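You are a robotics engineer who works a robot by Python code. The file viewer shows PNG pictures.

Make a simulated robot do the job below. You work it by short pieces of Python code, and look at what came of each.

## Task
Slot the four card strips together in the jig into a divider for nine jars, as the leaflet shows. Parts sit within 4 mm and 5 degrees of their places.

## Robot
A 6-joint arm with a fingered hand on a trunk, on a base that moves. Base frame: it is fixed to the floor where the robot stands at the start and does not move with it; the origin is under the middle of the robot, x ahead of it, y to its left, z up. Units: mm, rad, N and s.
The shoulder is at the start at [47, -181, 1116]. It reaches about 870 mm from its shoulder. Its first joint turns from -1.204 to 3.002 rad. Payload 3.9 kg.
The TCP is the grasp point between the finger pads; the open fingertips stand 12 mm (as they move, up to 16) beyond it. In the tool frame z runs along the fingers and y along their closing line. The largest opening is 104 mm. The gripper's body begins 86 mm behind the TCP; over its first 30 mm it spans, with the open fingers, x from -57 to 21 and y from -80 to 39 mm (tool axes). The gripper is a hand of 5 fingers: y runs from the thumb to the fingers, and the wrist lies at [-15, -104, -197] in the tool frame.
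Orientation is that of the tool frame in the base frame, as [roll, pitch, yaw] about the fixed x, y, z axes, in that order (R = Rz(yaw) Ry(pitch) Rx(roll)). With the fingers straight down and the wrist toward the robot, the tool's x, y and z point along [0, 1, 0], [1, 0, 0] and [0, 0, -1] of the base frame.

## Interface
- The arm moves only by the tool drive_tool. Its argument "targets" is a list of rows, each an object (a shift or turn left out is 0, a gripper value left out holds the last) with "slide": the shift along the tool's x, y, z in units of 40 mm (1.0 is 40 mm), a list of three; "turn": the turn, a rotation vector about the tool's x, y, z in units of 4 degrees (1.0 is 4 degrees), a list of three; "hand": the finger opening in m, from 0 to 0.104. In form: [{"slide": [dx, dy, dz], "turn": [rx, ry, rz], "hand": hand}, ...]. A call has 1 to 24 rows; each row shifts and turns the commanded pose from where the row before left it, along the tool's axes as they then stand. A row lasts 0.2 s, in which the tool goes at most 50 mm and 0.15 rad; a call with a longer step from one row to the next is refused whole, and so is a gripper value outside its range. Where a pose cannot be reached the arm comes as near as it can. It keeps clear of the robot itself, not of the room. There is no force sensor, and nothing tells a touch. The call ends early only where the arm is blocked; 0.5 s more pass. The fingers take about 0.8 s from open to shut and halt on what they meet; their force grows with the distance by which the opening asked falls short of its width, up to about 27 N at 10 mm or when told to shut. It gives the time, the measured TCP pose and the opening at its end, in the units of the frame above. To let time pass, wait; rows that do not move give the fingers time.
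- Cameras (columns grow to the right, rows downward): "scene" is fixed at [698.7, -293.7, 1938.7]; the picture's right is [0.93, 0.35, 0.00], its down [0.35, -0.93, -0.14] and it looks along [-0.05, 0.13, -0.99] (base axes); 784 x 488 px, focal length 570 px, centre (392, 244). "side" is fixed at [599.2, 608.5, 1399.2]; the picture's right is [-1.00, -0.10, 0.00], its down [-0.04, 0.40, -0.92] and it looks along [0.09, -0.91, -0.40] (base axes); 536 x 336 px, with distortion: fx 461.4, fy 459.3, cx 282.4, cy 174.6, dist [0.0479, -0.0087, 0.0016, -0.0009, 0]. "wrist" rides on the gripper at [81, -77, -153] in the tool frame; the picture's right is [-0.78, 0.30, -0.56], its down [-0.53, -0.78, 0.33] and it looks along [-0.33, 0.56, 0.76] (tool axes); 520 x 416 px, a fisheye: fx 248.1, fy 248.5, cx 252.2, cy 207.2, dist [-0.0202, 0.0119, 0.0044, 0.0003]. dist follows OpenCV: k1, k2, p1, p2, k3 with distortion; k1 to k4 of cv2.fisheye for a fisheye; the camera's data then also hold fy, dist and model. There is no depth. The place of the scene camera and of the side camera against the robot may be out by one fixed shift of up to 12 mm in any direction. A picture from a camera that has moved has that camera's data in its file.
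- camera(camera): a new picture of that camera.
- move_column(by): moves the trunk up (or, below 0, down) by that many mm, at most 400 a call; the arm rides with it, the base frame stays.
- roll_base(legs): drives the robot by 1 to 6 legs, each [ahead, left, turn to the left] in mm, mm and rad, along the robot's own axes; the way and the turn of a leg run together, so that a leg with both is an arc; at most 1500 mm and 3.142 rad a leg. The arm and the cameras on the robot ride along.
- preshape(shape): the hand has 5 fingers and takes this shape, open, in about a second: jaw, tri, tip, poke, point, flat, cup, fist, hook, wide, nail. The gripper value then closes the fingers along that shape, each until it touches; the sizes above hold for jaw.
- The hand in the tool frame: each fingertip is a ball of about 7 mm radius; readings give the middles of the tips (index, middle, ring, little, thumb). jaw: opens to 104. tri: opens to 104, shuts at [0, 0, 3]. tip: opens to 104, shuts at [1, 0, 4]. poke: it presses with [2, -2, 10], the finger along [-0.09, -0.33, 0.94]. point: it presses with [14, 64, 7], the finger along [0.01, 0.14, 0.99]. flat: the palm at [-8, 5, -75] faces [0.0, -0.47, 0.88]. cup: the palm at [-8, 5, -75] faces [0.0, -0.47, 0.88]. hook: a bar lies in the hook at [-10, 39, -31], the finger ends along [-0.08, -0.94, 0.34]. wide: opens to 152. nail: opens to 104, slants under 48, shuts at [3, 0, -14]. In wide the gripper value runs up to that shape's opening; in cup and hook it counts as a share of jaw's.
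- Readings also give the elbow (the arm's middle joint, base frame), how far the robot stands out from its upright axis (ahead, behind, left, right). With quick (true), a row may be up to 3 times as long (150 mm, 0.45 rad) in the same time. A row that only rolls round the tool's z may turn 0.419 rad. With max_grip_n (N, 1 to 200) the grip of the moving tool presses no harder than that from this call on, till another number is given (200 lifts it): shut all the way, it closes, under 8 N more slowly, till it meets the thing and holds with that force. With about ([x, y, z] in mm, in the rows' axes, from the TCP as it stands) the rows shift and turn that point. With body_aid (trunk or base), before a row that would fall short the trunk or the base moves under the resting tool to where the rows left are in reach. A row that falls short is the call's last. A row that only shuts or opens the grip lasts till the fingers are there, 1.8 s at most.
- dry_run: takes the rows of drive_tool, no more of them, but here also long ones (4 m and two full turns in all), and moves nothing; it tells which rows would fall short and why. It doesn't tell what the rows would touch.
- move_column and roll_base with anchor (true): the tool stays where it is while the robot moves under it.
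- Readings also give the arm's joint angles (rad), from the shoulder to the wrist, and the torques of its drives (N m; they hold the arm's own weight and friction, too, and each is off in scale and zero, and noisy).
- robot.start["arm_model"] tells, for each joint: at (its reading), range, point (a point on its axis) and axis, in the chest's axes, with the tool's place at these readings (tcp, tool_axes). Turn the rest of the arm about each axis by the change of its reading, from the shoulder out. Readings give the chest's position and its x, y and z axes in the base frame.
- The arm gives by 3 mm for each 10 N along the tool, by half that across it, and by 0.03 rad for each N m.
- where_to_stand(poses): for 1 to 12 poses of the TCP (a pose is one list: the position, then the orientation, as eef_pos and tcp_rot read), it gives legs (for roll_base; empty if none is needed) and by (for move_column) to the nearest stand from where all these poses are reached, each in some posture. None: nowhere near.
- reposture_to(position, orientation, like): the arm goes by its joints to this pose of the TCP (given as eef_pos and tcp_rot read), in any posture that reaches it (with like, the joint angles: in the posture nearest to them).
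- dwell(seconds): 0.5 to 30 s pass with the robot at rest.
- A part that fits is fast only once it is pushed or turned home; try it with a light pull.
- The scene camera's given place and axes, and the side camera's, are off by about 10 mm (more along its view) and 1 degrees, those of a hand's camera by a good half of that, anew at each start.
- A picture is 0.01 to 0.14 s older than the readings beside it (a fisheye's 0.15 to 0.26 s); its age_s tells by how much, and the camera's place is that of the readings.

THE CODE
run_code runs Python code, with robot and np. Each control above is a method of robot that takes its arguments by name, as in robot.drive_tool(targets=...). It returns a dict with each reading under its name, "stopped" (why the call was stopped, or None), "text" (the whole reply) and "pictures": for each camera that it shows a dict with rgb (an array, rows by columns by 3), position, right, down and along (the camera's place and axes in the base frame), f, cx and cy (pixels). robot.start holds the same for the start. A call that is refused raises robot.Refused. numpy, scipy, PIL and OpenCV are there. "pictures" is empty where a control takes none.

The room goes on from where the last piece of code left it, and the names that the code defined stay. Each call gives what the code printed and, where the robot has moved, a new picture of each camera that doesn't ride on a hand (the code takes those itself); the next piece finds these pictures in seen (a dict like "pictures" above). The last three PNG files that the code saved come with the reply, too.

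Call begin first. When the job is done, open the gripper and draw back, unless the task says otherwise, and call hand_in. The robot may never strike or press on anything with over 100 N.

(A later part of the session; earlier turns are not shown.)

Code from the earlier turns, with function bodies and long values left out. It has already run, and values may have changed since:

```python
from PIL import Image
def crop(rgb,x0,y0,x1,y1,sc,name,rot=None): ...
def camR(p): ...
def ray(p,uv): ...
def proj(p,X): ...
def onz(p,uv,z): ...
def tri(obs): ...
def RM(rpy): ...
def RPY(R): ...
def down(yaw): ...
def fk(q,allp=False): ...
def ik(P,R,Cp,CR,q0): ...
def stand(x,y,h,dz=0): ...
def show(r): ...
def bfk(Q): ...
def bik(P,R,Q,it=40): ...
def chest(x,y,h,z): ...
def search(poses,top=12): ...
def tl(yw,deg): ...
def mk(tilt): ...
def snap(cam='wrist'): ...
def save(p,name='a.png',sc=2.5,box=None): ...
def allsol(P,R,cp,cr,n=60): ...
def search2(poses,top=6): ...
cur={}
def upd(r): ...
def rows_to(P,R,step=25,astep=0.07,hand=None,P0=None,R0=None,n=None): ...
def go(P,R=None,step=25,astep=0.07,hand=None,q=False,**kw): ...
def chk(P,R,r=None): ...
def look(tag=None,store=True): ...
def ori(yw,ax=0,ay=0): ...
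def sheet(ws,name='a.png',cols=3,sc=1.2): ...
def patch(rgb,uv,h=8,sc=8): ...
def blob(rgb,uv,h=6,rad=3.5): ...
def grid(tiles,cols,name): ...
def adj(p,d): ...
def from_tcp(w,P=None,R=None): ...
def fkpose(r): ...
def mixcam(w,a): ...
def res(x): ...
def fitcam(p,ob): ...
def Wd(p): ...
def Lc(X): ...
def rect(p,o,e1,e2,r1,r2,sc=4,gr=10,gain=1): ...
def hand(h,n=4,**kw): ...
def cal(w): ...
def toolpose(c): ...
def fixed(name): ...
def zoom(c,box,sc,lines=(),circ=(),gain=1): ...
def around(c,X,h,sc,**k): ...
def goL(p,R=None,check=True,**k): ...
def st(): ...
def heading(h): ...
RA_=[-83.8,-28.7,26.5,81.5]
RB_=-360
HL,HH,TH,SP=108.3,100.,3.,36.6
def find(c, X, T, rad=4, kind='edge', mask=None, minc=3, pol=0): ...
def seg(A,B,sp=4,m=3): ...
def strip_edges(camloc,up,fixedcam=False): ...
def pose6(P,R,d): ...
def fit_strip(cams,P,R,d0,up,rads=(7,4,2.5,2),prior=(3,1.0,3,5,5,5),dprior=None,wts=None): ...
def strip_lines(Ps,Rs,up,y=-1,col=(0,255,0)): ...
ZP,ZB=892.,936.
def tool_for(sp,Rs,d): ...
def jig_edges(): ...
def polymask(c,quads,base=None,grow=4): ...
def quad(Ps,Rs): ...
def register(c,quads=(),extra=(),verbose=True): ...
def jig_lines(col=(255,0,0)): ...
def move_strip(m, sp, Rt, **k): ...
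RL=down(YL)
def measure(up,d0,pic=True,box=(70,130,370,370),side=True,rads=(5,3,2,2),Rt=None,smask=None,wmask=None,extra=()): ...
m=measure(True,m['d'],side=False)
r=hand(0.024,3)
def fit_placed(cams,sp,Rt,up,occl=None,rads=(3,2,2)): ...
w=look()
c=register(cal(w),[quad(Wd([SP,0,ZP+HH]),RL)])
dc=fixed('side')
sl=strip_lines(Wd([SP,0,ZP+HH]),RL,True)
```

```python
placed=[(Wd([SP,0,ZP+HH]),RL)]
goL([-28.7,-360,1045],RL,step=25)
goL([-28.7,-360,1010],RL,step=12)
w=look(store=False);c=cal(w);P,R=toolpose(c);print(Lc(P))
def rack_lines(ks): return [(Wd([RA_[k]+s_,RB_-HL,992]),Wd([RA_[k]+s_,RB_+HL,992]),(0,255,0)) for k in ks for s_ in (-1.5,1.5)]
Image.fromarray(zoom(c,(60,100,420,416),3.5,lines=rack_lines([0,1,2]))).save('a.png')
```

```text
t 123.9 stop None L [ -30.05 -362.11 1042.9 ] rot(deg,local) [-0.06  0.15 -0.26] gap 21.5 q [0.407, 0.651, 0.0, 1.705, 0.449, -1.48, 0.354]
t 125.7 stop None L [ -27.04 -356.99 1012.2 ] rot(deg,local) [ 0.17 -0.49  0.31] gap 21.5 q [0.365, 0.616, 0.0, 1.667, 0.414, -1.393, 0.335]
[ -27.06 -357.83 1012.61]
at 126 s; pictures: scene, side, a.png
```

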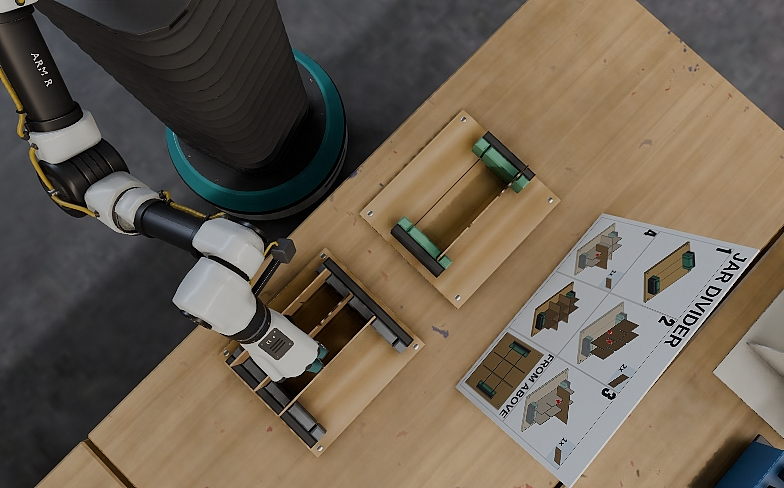

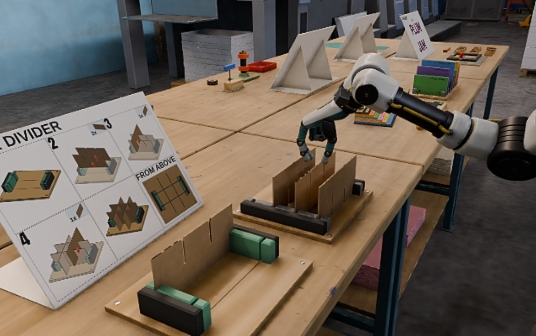

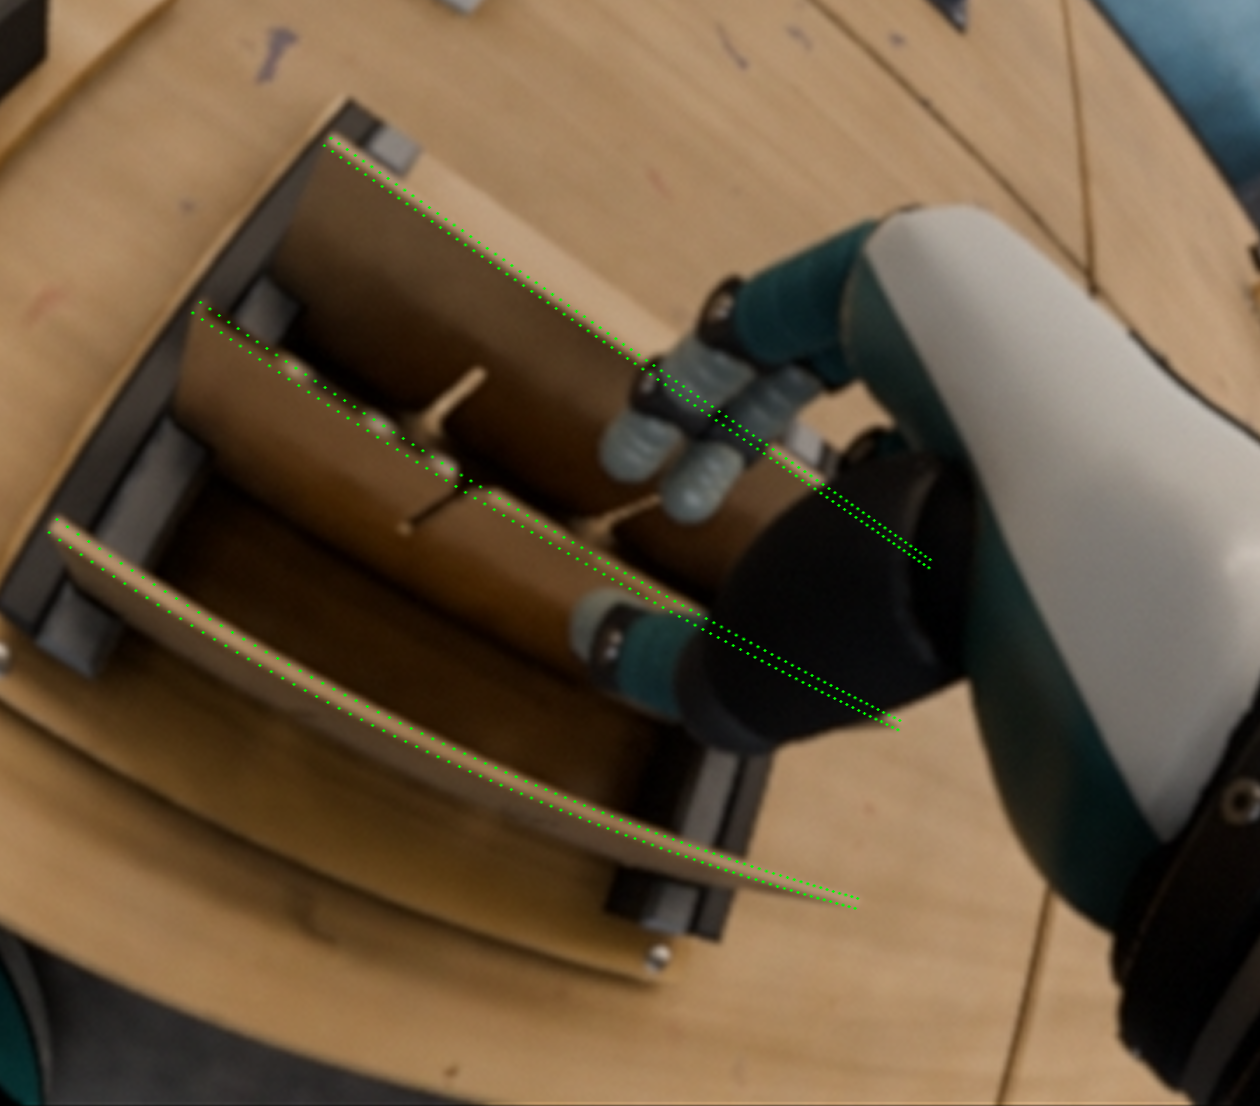

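```python
def goL(p,R=None,check=True,settle=True,**k):
    R=cur['R'] if R is None else R
    if check:
        c=chk(Wd(p),R)
        if not c[0]: raise Exception('unreachable '+str(c))
    r=go(Wd(p),R,q=True,**k)
    if r['stopped']: st();raise Exception('stopped')
    if settle: upd(robot.dwell(seconds=0.5))
    st();return r
def fine(p,R,**k):
    # relative move from the averaged pose
    w=look(store=False);P0,R0=toolpose(cal(w))
    return goL(Lc(cur['P']+Wd(p)-P0),cur['R']@R0.T@R,**k)
fine([-29.0,-360,990],RL,step=8)
fine([-29.0,-360,977],RL,step=6)
w=look(store=False);c=cal(w);P,R=toolpose(c);print(Lc(P))
r=hand(0.012,2)
r=hand(0.0,4,max_grip_n=15);print(r['finger_gap'],r['fingertips']);st()
goL(Lc(cur['P'])+[0,0,10],step=4)
w2=look(store=False)
grid([zoom(cal(w_),(80,130,360,400),3,lines=rack_lines([0,1,2])) for w_ in (w,w2)],2,'a.png')
```

```text
t 128.1 stop None L [ -30.78 -359.93  990.1 ] rot(deg,local) [ 0.17  0.21 -0.26] gap 21.5 q [0.34, 0.6, 0.0, 1.632, 0.4, -1.353, 0.332]
t 129.9 stop None L [ -28.18 -359.89  975.4 ] rot(deg,local) [-0.23 -0.09  0.25] gap 21.5 q [0.33, 0.586, 0.0, 1.609, 0.387, -1.314, 0.314]
[ -27.96 -361.04  976.58]
0.0 [[7.9, 5.7, 4.1], [-8.5, 5.5, 2.4], [-25.9, -7.0, -62.4], [-36.3, -6.7, -67.7], [0.4, -6.9, 2.3]]
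t 133.1 stop None L [ -28.13 -359.75  975.6 ] rot(deg,local) [-0.11 -0.09  0.25] gap 0.0 q [0.33, 0.588, 0.0, 1.609, 0.387, -1.314, 0.316]
t 135.0 stop None L [ -27.69 -359.02  987.2 ] rot(deg,local) [-0.11 -0.09  0.25] gap 0.0 q [0.339, 0.599, 0.0, 1.627, 0.398, -1.339, 0.321]
at 136 s; pictures: scene, side, a.png
```

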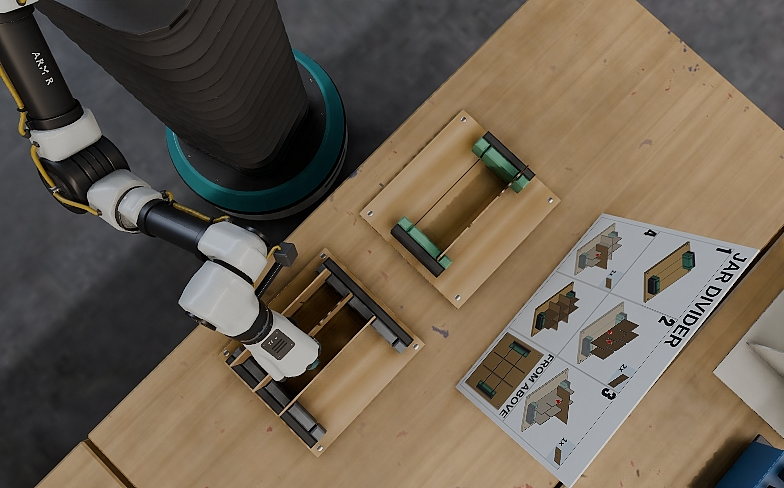

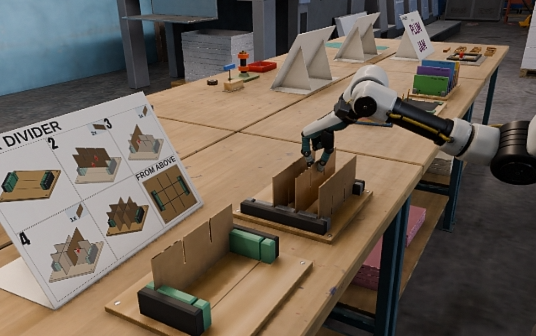

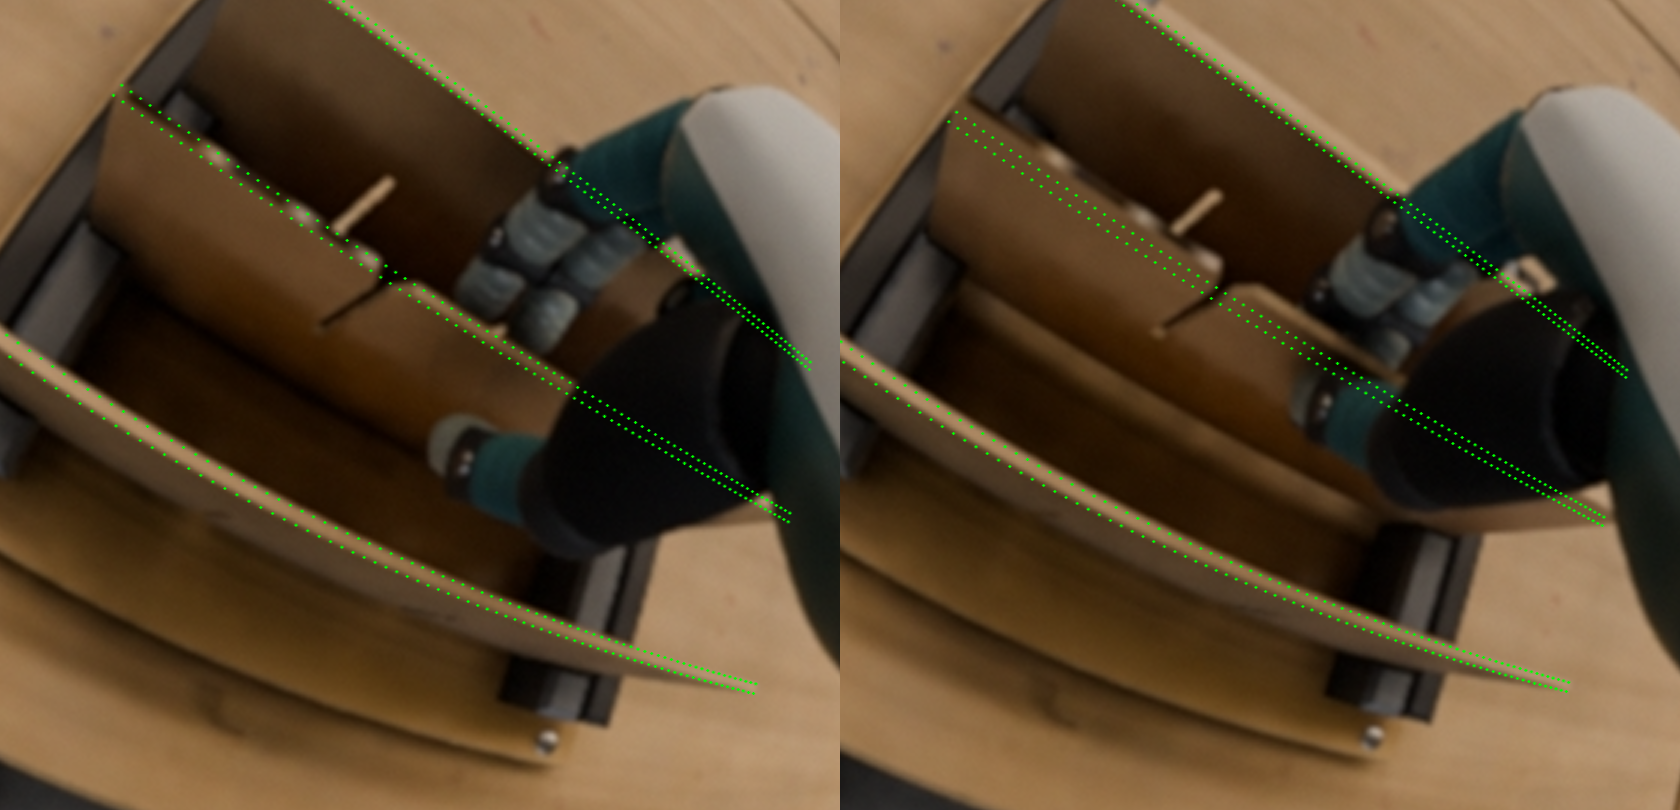

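```python
goL(Lc(cur['P'])+[0,0,35],step=6,settle=False)
goL([-28.7,-360,1105],RL,step=12)
w=look(store=False);c=cal(w);P,R=toolpose(c)
d,info=fit_strip([c],P,R,[0,0,-15.5,1.5,0,1],True);print(d,info)
Image.fromarray(zoom(c,(90,140,360,330),4,lines=strip_lines(*pose6(P,R,d),True))).save('c.png')
goL([-SP,0,1105],step=20)
P,R=tool_for([-SP,0,ZB+25+HH],RL,d);goL(Lc(P),R,step=10)
m=measure(True,d)
```

```text
t 137.2 stop None L [ -29.35 -359.96 1021.9 ] rot(deg,local) [-0.23 -0.09  0.25] gap 0.0 q [0.375, 0.63, 0.0, 1.679, 0.428, -1.422, 0.337]
t 139.6 stop None L [ -28.24 -360.02 1105.1 ] rot(deg,local) [-0.11  0.03 -0.2 ] gap 0.0 q [0.527, 0.675, 0.0, 1.747, 0.482, -1.63, 0.351]
[  0.41  -0.11 -15.57   2.16  -0.94  -2.62] [(53, 0.01), (29, 0.02), (33, 0.02), (4, -0.31), (15, 0.08)]
t 144.5 stop None L [ -34.86  -28.34 1105.7 ] rot(deg,local) [-0.11  0.03 -0.2 ] gap 0.0 q [0.801, -0.305, 0.0, 1.41, -0.492, -1.602, 0.295]
t 145.6 stop None L [ -36.21  -27.51 1101.5 ] rot(deg,local) [-0.11  0.03 -0.2 ] gap 0.0 q [0.794, -0.309, 0.0, 1.408, -0.496, -1.593, 0.298]
inhand wrist [  0.06  -0.76 -17.22   2.5   -1.84  -1.26] [(49, -0.01), (19, -0.09), (33, -0.01), (4, -0.09), (15, 0.09)]
reg [ 0.11 -0.68 -1.42  0.1   0.08  0.08] [(34, 0.17), (4, 0.44), (2, 0.45), (7, -0.32), (4, -0.52), (15, -0.65), (25, 0.67)] 3
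 wrist only: bottom corners [ -42.98   78.   1016.07] [ -39.07 -138.44 1023.53]
inhand both [  0.2   -0.2  -15.25   2.73  -1.84  -1.09] [(50, -0.28), (20, 0.05), (33, -0.14), (4, -0.59), (15, -0.32), (47, 0.94), (25, 0.45), (33, 0.59), (37, 0.5)]
strip top [ -36.13  -26.57 1117.67] rot err [-1.99  2.73  0.82] bottom corners [ -42.51   78.15 1014.12] [ -39.23 -138.3  1021.57]
at 146 s; pictures: scene, side, c.png, a.png, b.png
```

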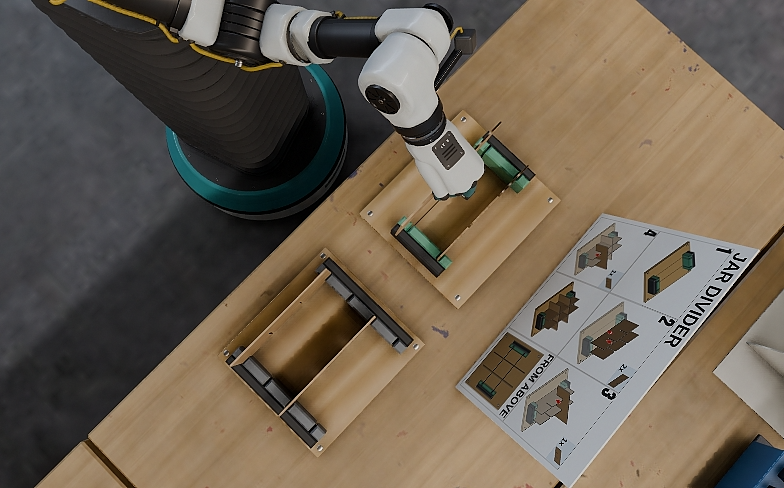

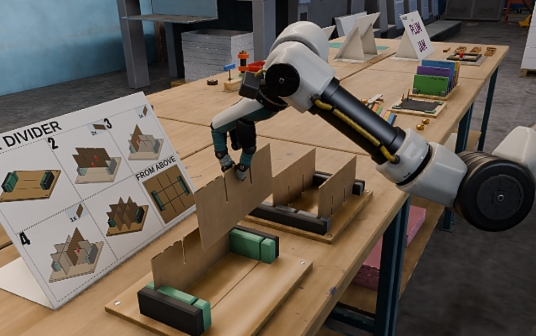

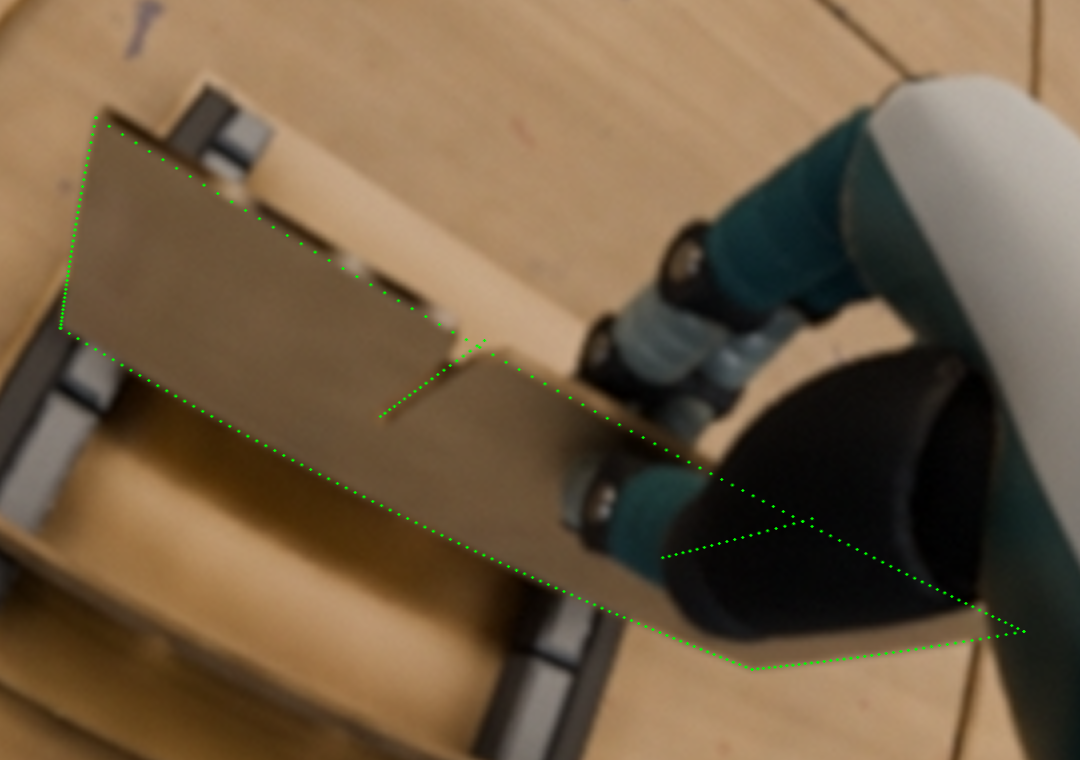

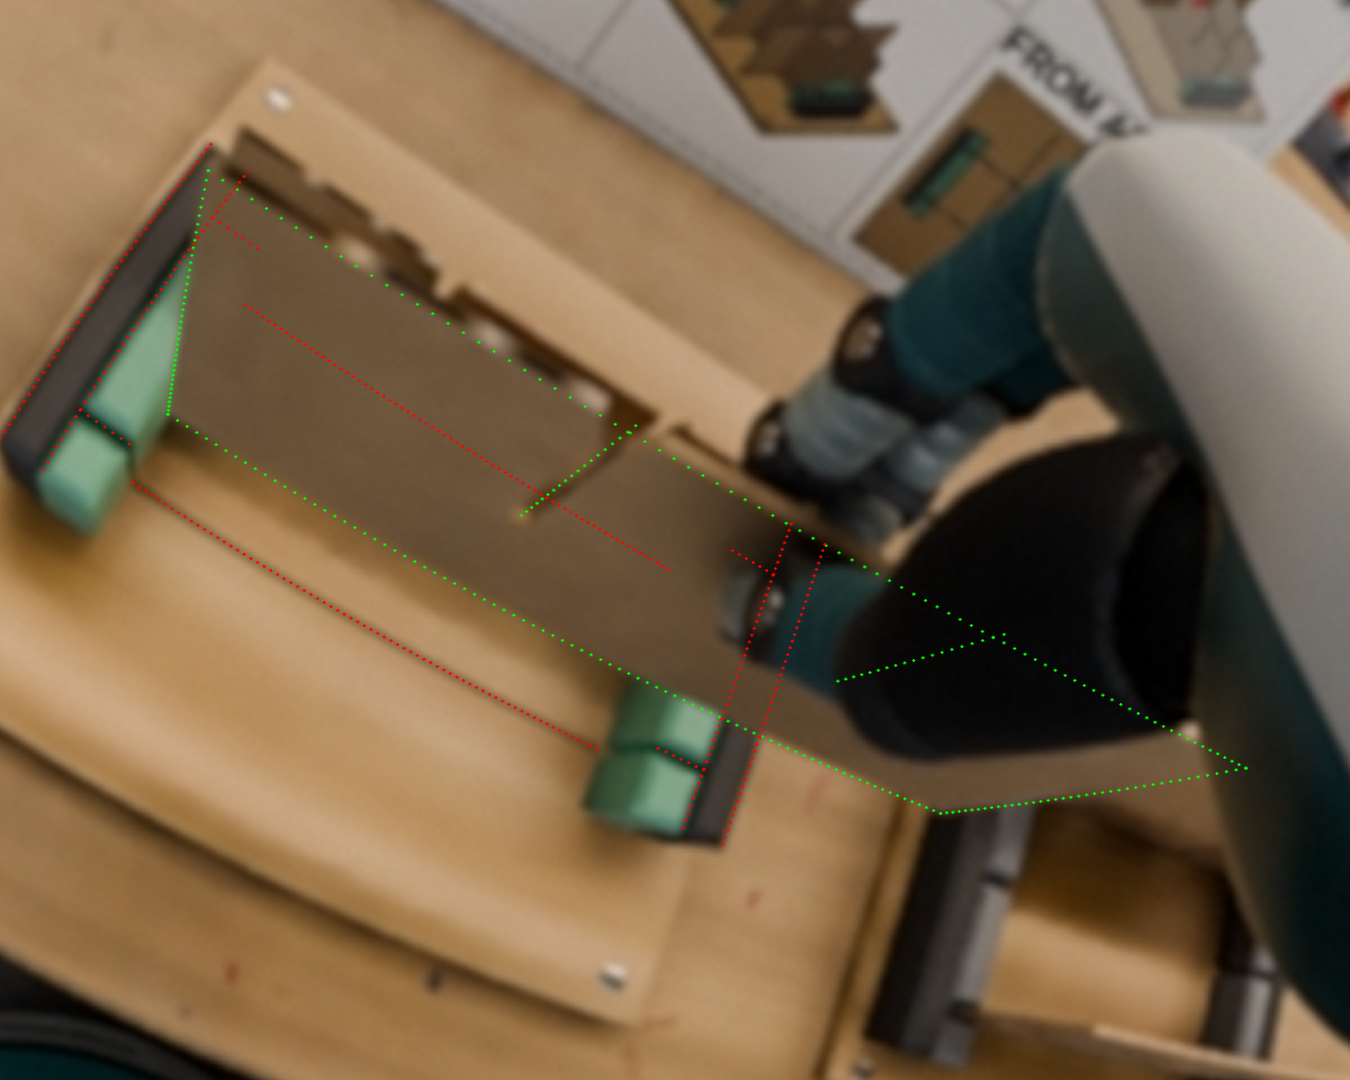

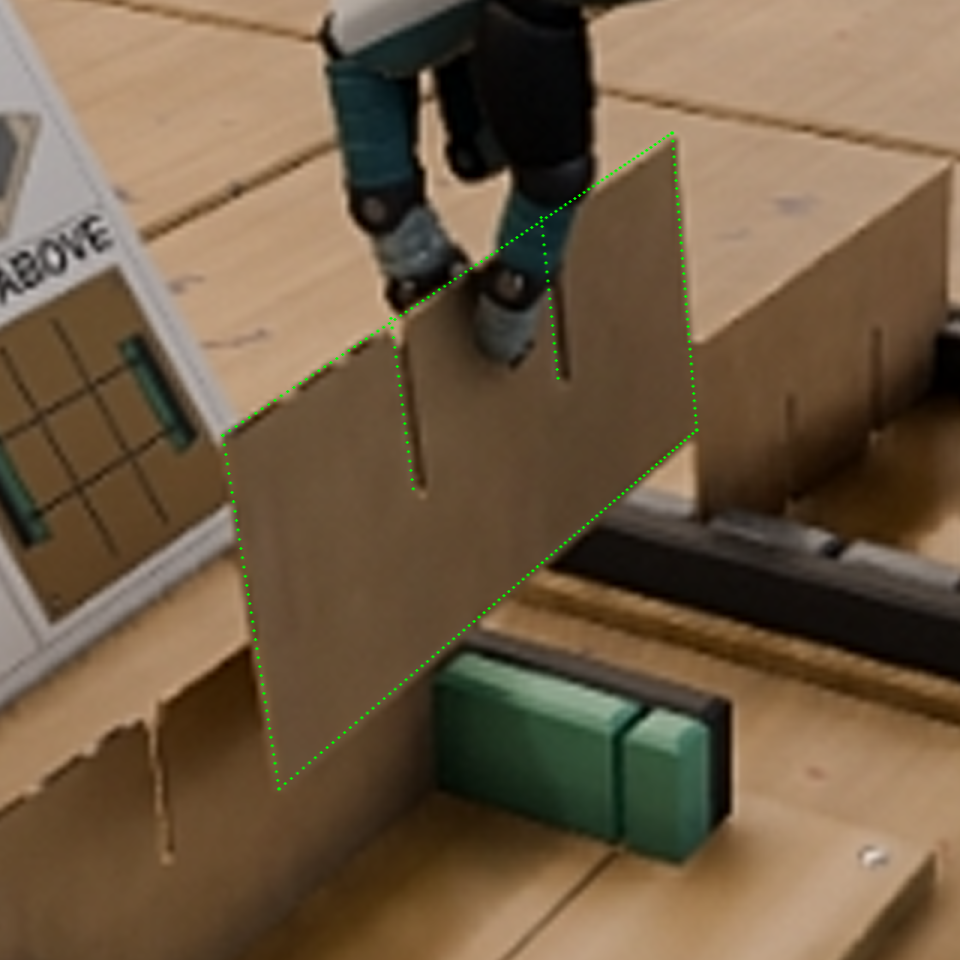

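```python
print(robot.dry_run(targets=rows_to(Wd([-SP,0,1060]),RL,step=50))['text'])
_go=go
def go(P,R=None,**k):
    r=_go(P,R,**k)
    if np.linalg.norm(cur['P']-P)>5: print('SHORT',cur['P']-P,r['text'][-500:]);raise Exception('short')
    return r
heading(0.3);upd(robot.dwell(seconds=0.5))
P,R=tool_for([-SP,0,ZB+25+HH],RL,m['d']);goL(Lc(P),R,step=10)
m=measure(True,m['d'])
```

```text
would fall short: row 1 (row 1: the arm would meet the robot's body; short by 49.0 mm and 0.0 rad; the last pose is in reach with the trunk moved by -50.0 mm; with body_aid the robot looks for a place from which the rows are in reach)
fingertips at the last pose, as now bent (base frame): [[740.0, -32.0, 1056.0], [734.0, -49.0, 1057.0], [719.0, -59.0, 1126.0], [713.0, -70.0, 1130.0], [726.0, -35.0, 1057.0]]
[122.4, 134.0, 0.294]
t 149.8 stop None L [ -35.41  -25.09 1101.7 ] rot(deg,local) [ 0.17  0.26 -0.32] gap 0.0 q [0.588, 0.234, 0.0, 1.805, -0.178, -1.864, 0.538]
t 152.5 stop None L [ -35.37    0.66 1045.4 ] rot(deg,local) [ 1.98 -2.63 -1.34] gap 0.0 q [0.485, 0.145, 0.0, 1.747, -0.276, -1.658, 0.606]
inhand wrist [ -0.53  -0.18 -16.15   2.91  -0.83  -2.99] [(51, 0.06), (27, -0.06), (33, 0.08), (4, -0.13), (14, 0.29)]
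reg [ 0.07  0.08 -0.4  -0.51  0.19  0.03] [(34, 0.17), (4, 0.43), (5, -0.21), (4, -1.03), (12, 0.53)] 2
 wrist only: bottom corners [-39.92 109.03 964.4 ] [ -33.6  -107.44  960.12]
inhand both [ -0.68  -0.18 -14.85   2.84  -0.7   -2.94] [(50, -0.16), (28, -0.01), (33, -0.0), (4, -0.95), (14, -0.52), (52, 0.65), (33, 0.35), (33, 0.49), (44, 0.29)]
strip top [ -36.38   -1.28 1060.94] rot err [1.26 0.11 1.63] bottom corners [-39.67 109.14 963.34] [ -33.53 -107.32  958.58]
at 153 s; pictures: scene, side, a.png, b.png
```

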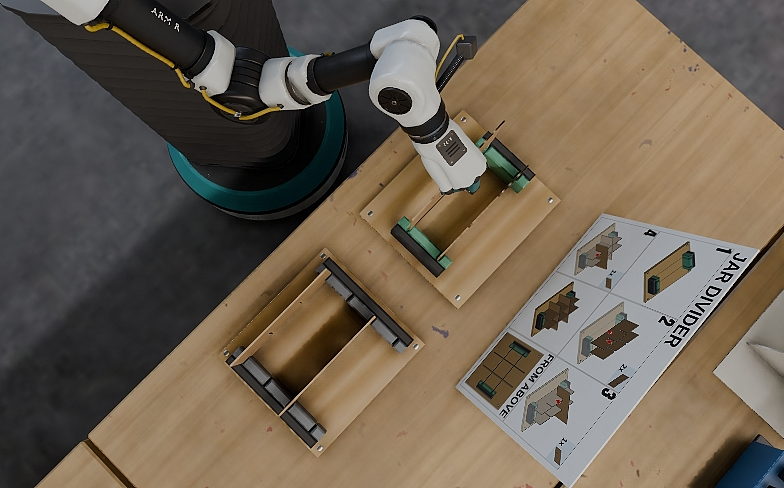

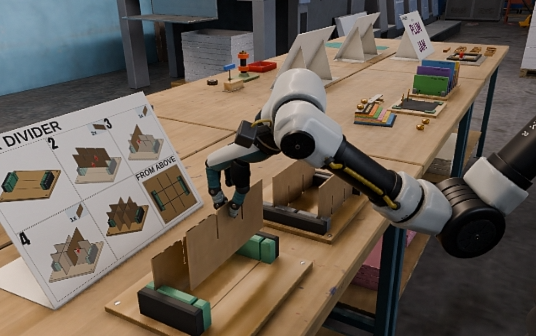

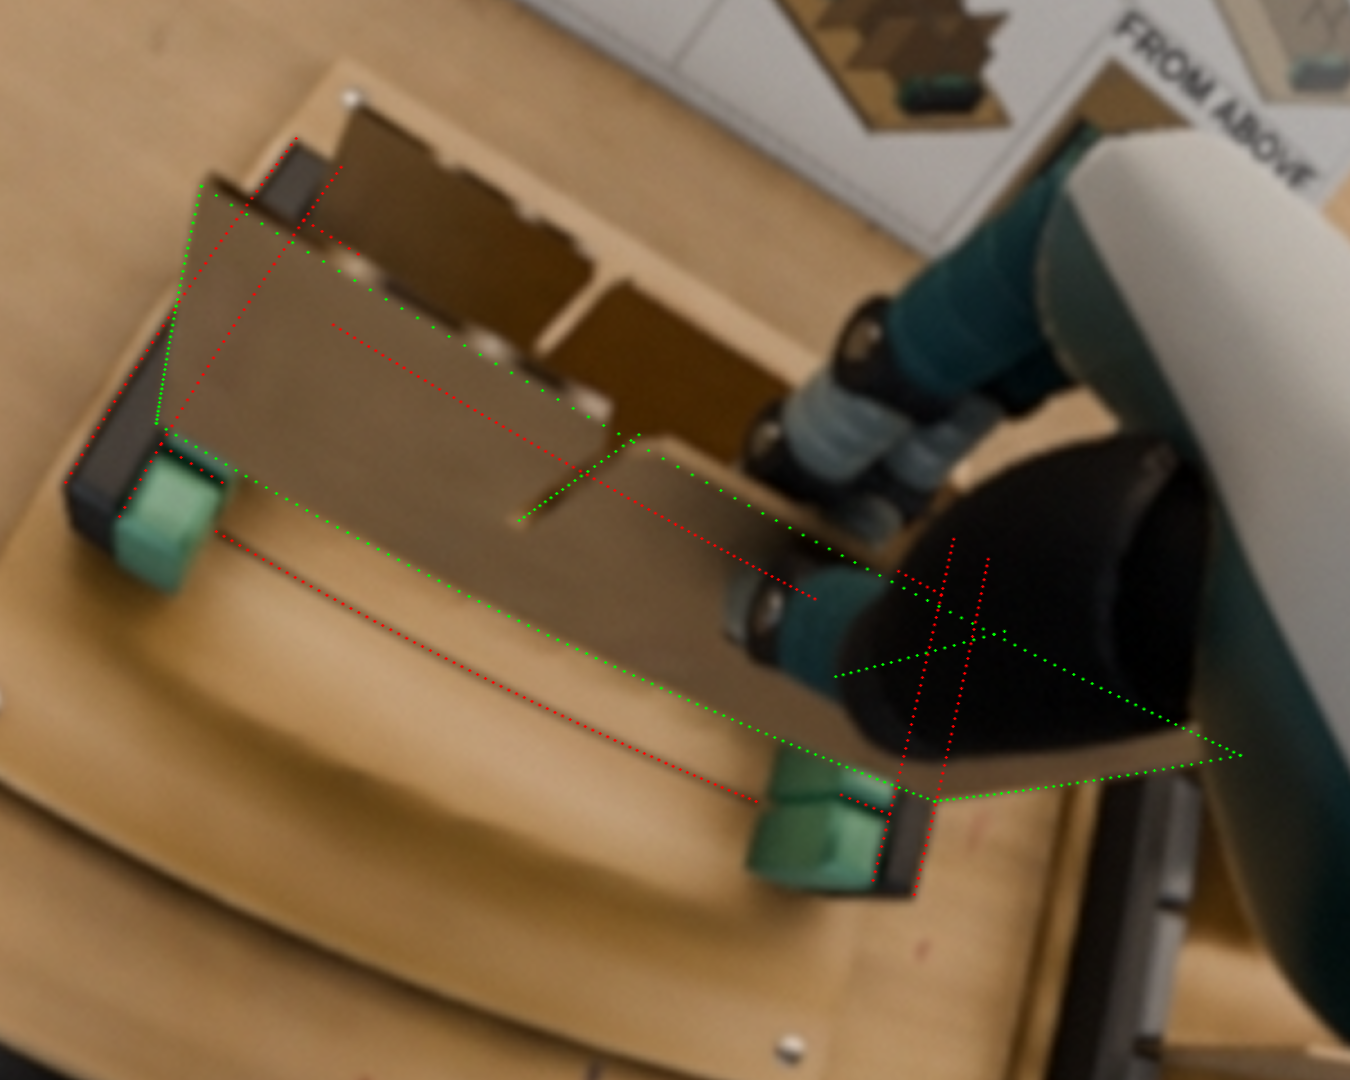

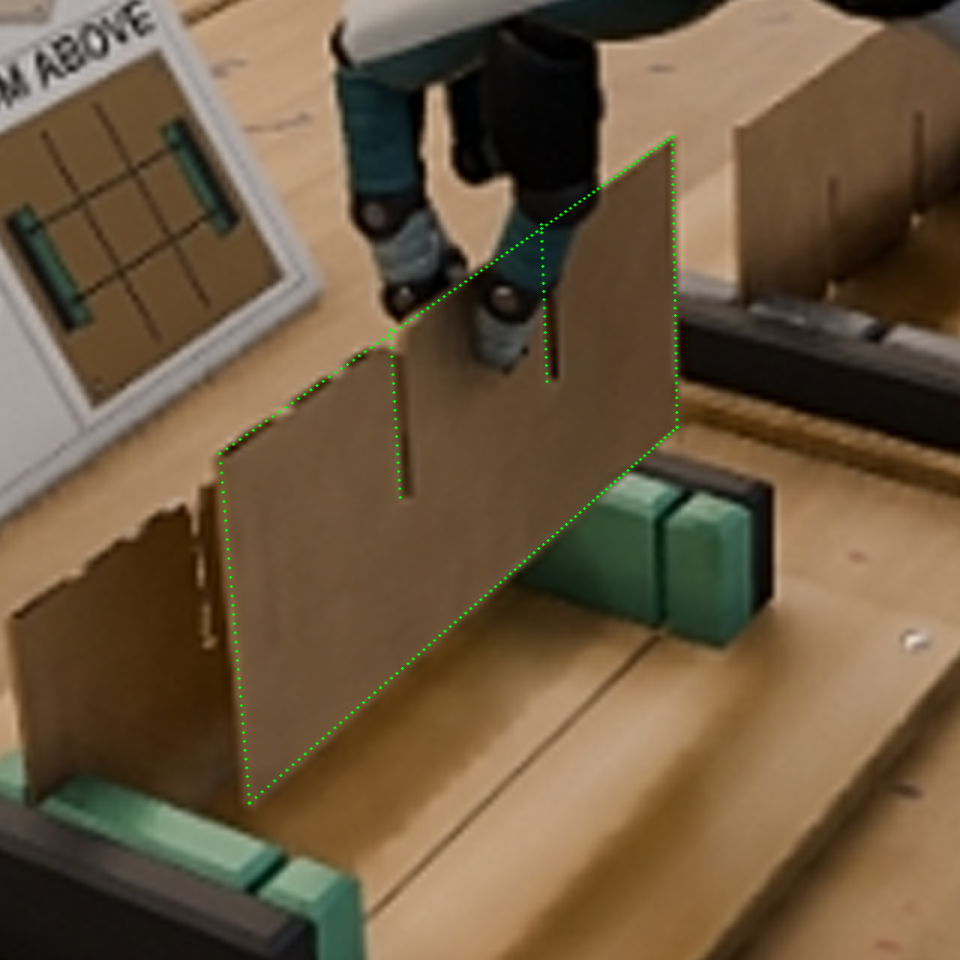

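```python
move_strip(m,[-SP,0,ZB+6+HH],RL,step=5,astep=.008)
m=measure(True,m['d'])
```

```text
t 155.0 stop None L [ -36.12    0.88 1025.6 ] rot(deg,local) [ 0.45 -2.68 -2.62] gap 0.0 q [0.468, 0.12, 0.0, 1.698, -0.326, -1.618, 0.625]
inhand wrist [  0.13  -0.04 -15.9    2.81  -1.27  -3.07] [(51, -0.02), (25, -0.1), (33, -0.03), (4, -0.04), (12, -0.15)]
reg [-0.01  0.21  0.08 -0.73  0.3   0.48] [(34, 0.18), (4, 0.13), (3, -0.14), (4, -0.54), (16, 0.48)] 2
 wrist only: bottom corners [-38.1  107.89 940.31] [ -36.7  -108.68  943.15]
inhand both [ -0.24  -0.15 -15.29   2.72  -1.03  -3.08] [(51, -0.12), (27, -0.08), (33, -0.16), (4, -0.57), (12, -0.67), (50, 0.67), (32, 0.38), (33, 0.33), (47, 0.74)]
strip top [ -37.3     0.56 1041.11] rot err [-0.51  0.02  0.39] bottom corners [-38.08 107.96 940.15] [ -36.6  -108.62  942.08]
at 155 s; pictures: scene, side, a.png, b.png
```

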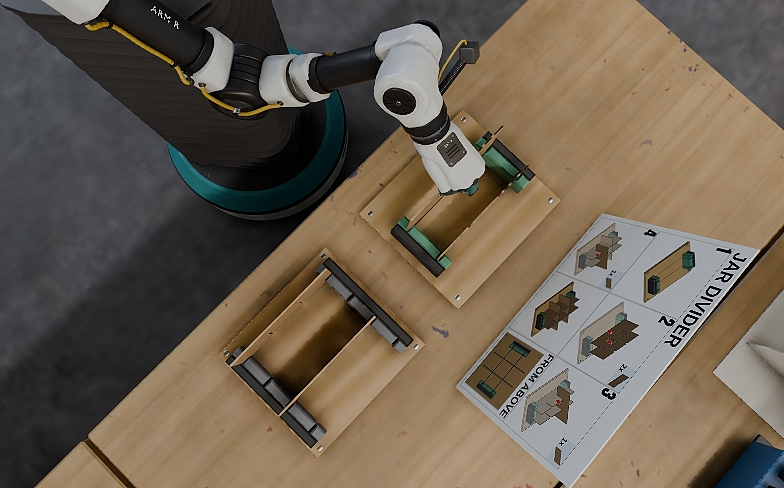

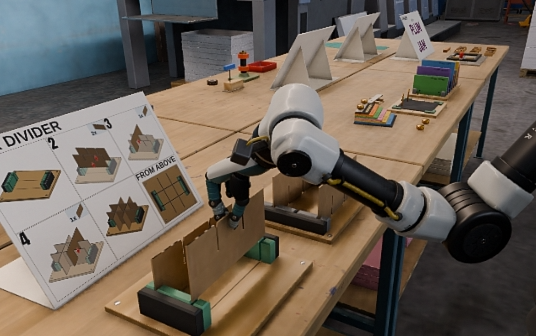

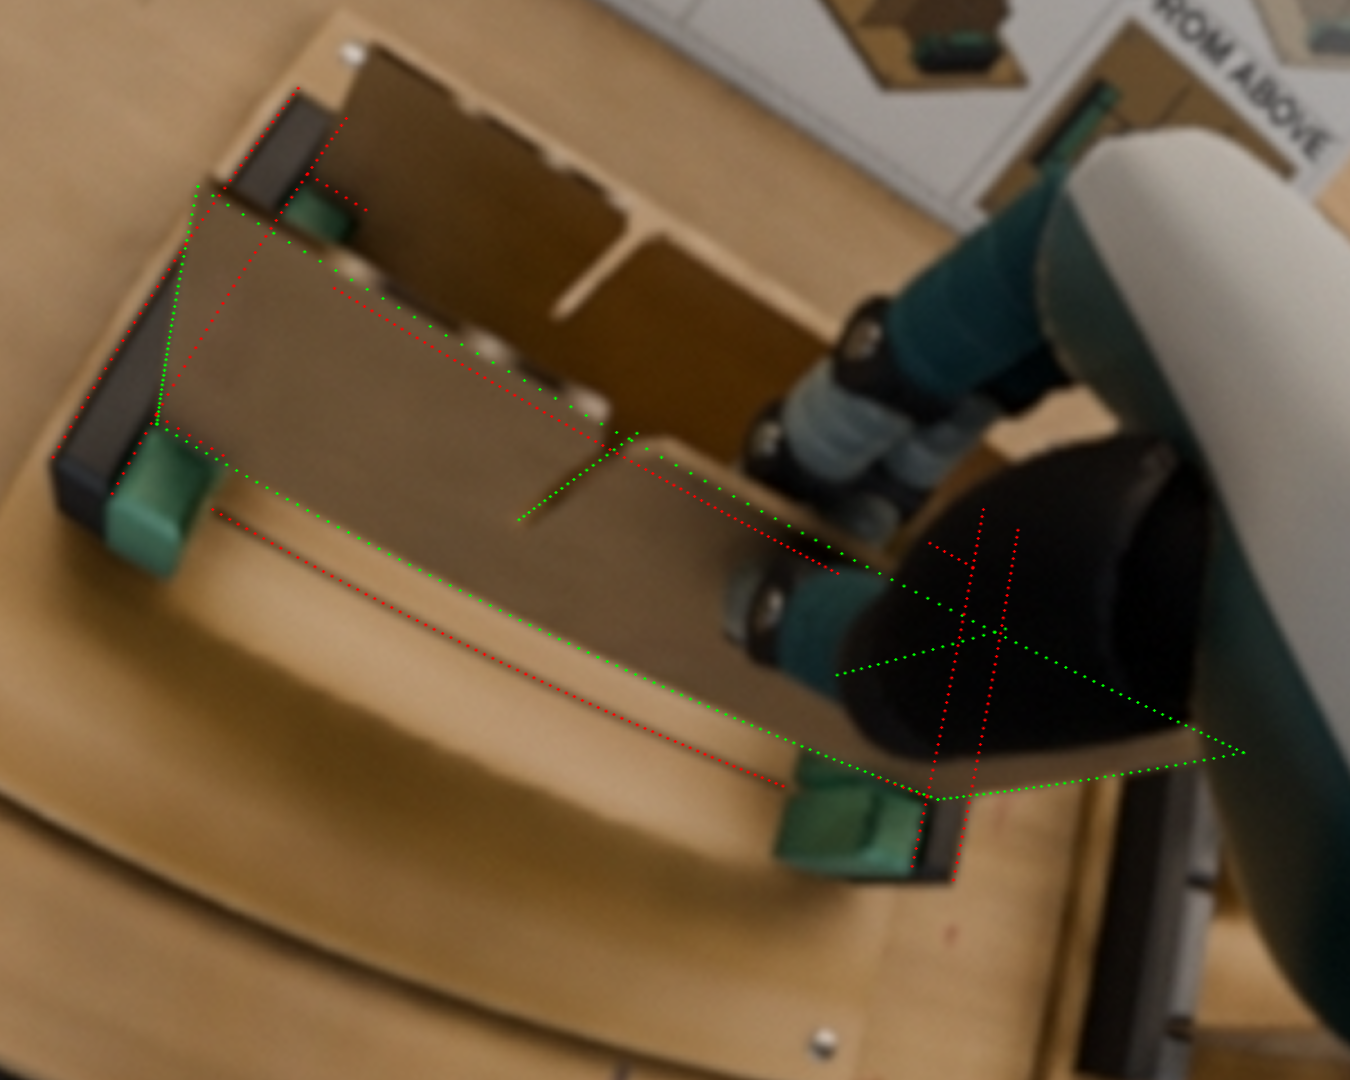

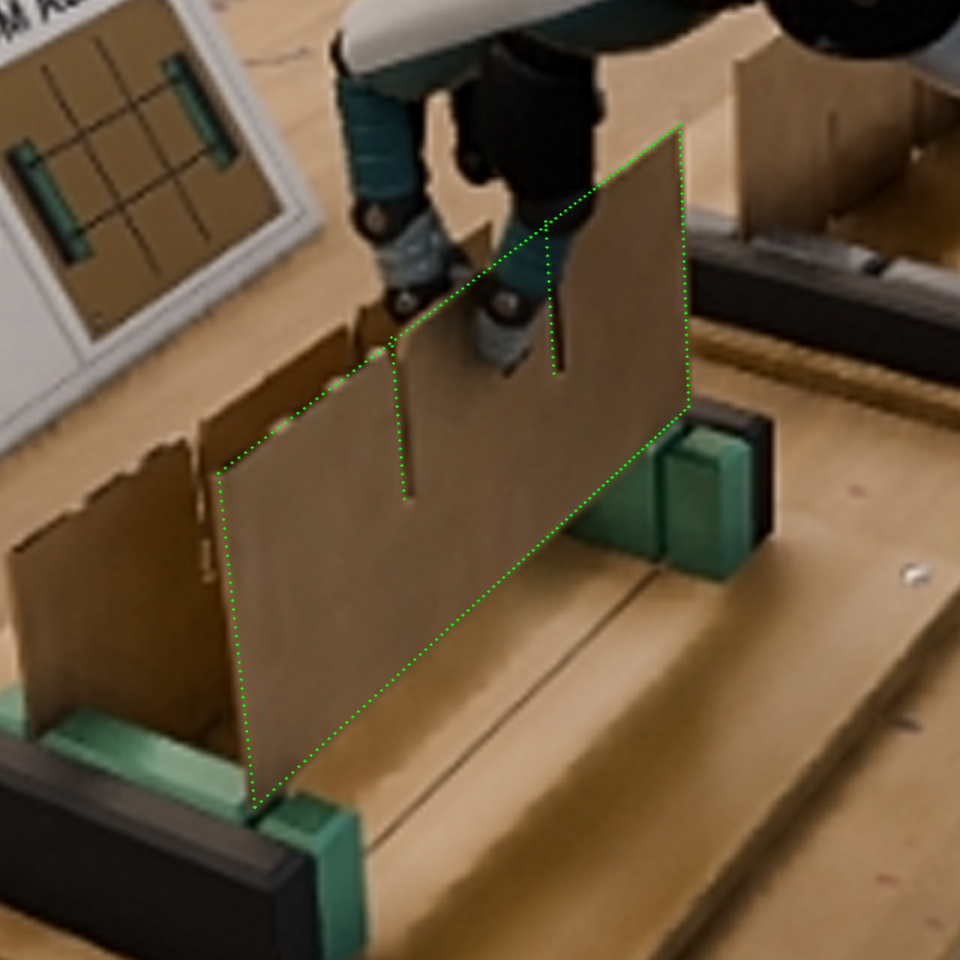

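```python
move_strip(m,[-SP,0,ZB+4+HH],RL,step=1,astep=.004)
m=measure(True,m['d'],pic=False)
e=Lc(m['Ps']+m['Rs']@[HL,0,HH])-[-SP,HL,0],Lc(m['Ps']+m['Rs']@[-HL,0,HH])-[-SP,-HL,0]
if max(np.abs(e[0][:2]).max(),np.abs(e[1][:2]).max())<1.6:
    move_strip(m,[-SP,0,ZB-10+HH],RL,step=2,astep=.01)
    m=measure(True,m['d'],side=False)
```

```text
t 157.0 stop None L [ -35.52    1.25 1023.9 ] rot(deg,local) [ 0.84 -2.75 -3.2 ] gap 0.0 q [0.466, 0.122, 0.0, 1.696, -0.328, -1.611, 0.639]
inhand wrist [ -0.01  -0.1  -16.14   2.82  -1.2   -3.13] [(51, -0.01), (25, -0.14), (33, -0.03), (4, 0.03), (12, -0.2)]
reg [ 0.05  0.07 -0.29 -0.64  0.3   0.39] [(34, 0.19), (4, 0.2), (4, -0.12), (4, -0.62), (16, 0.49)] 2
 wrist only: bottom corners [-35.89 108.39 940.29] [ -36.32 -108.21  941.49]
inhand both [  0.04   0.07 -14.93   2.83  -1.18  -2.99] [(51, -0.12), (26, -0.08), (33, -0.15), (4, -0.45), (12, -0.58), (44, 0.64), (30, 0.46), (33, 0.5), (45, 0.8)]
strip top [ -35.77    0.7  1039.69] rot err [-0.3   0.07 -0.25] bottom corners [-35.42 108.48 939.13] [ -36.36 -108.11  940.25]
t 160.5 stop None L [ -36.06    2.98 1012.6 ] rot(deg,local) [ 1.19 -2.87 -2.7 ] gap 0.0 q [0.44, 0.122, 0.0, 1.688, -0.321, -1.571, 0.649]
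inhand wrist [  0.24  -0.01 -16.05   2.91  -1.81  -3.09] [(52, -0.01), (25, -0.06), (33, -0.04), (4, 0.04), (15, -0.14)]
reg [ 0.36  0.31  0.54 -0.27  0.54  0.15] [(34, 0.22), (4, 0.17), (4, -0.18), (2, -0.64), (18, 0.35)] 2
strip top [ -36.76    1.56 1027.73] rot err [-0.63 -0.01  0.33] bottom corners [-37.36 108.76 926.55] [ -36.13 -107.83  928.93]
at 161 s; pictures: scene, side, a.png, b.png
```

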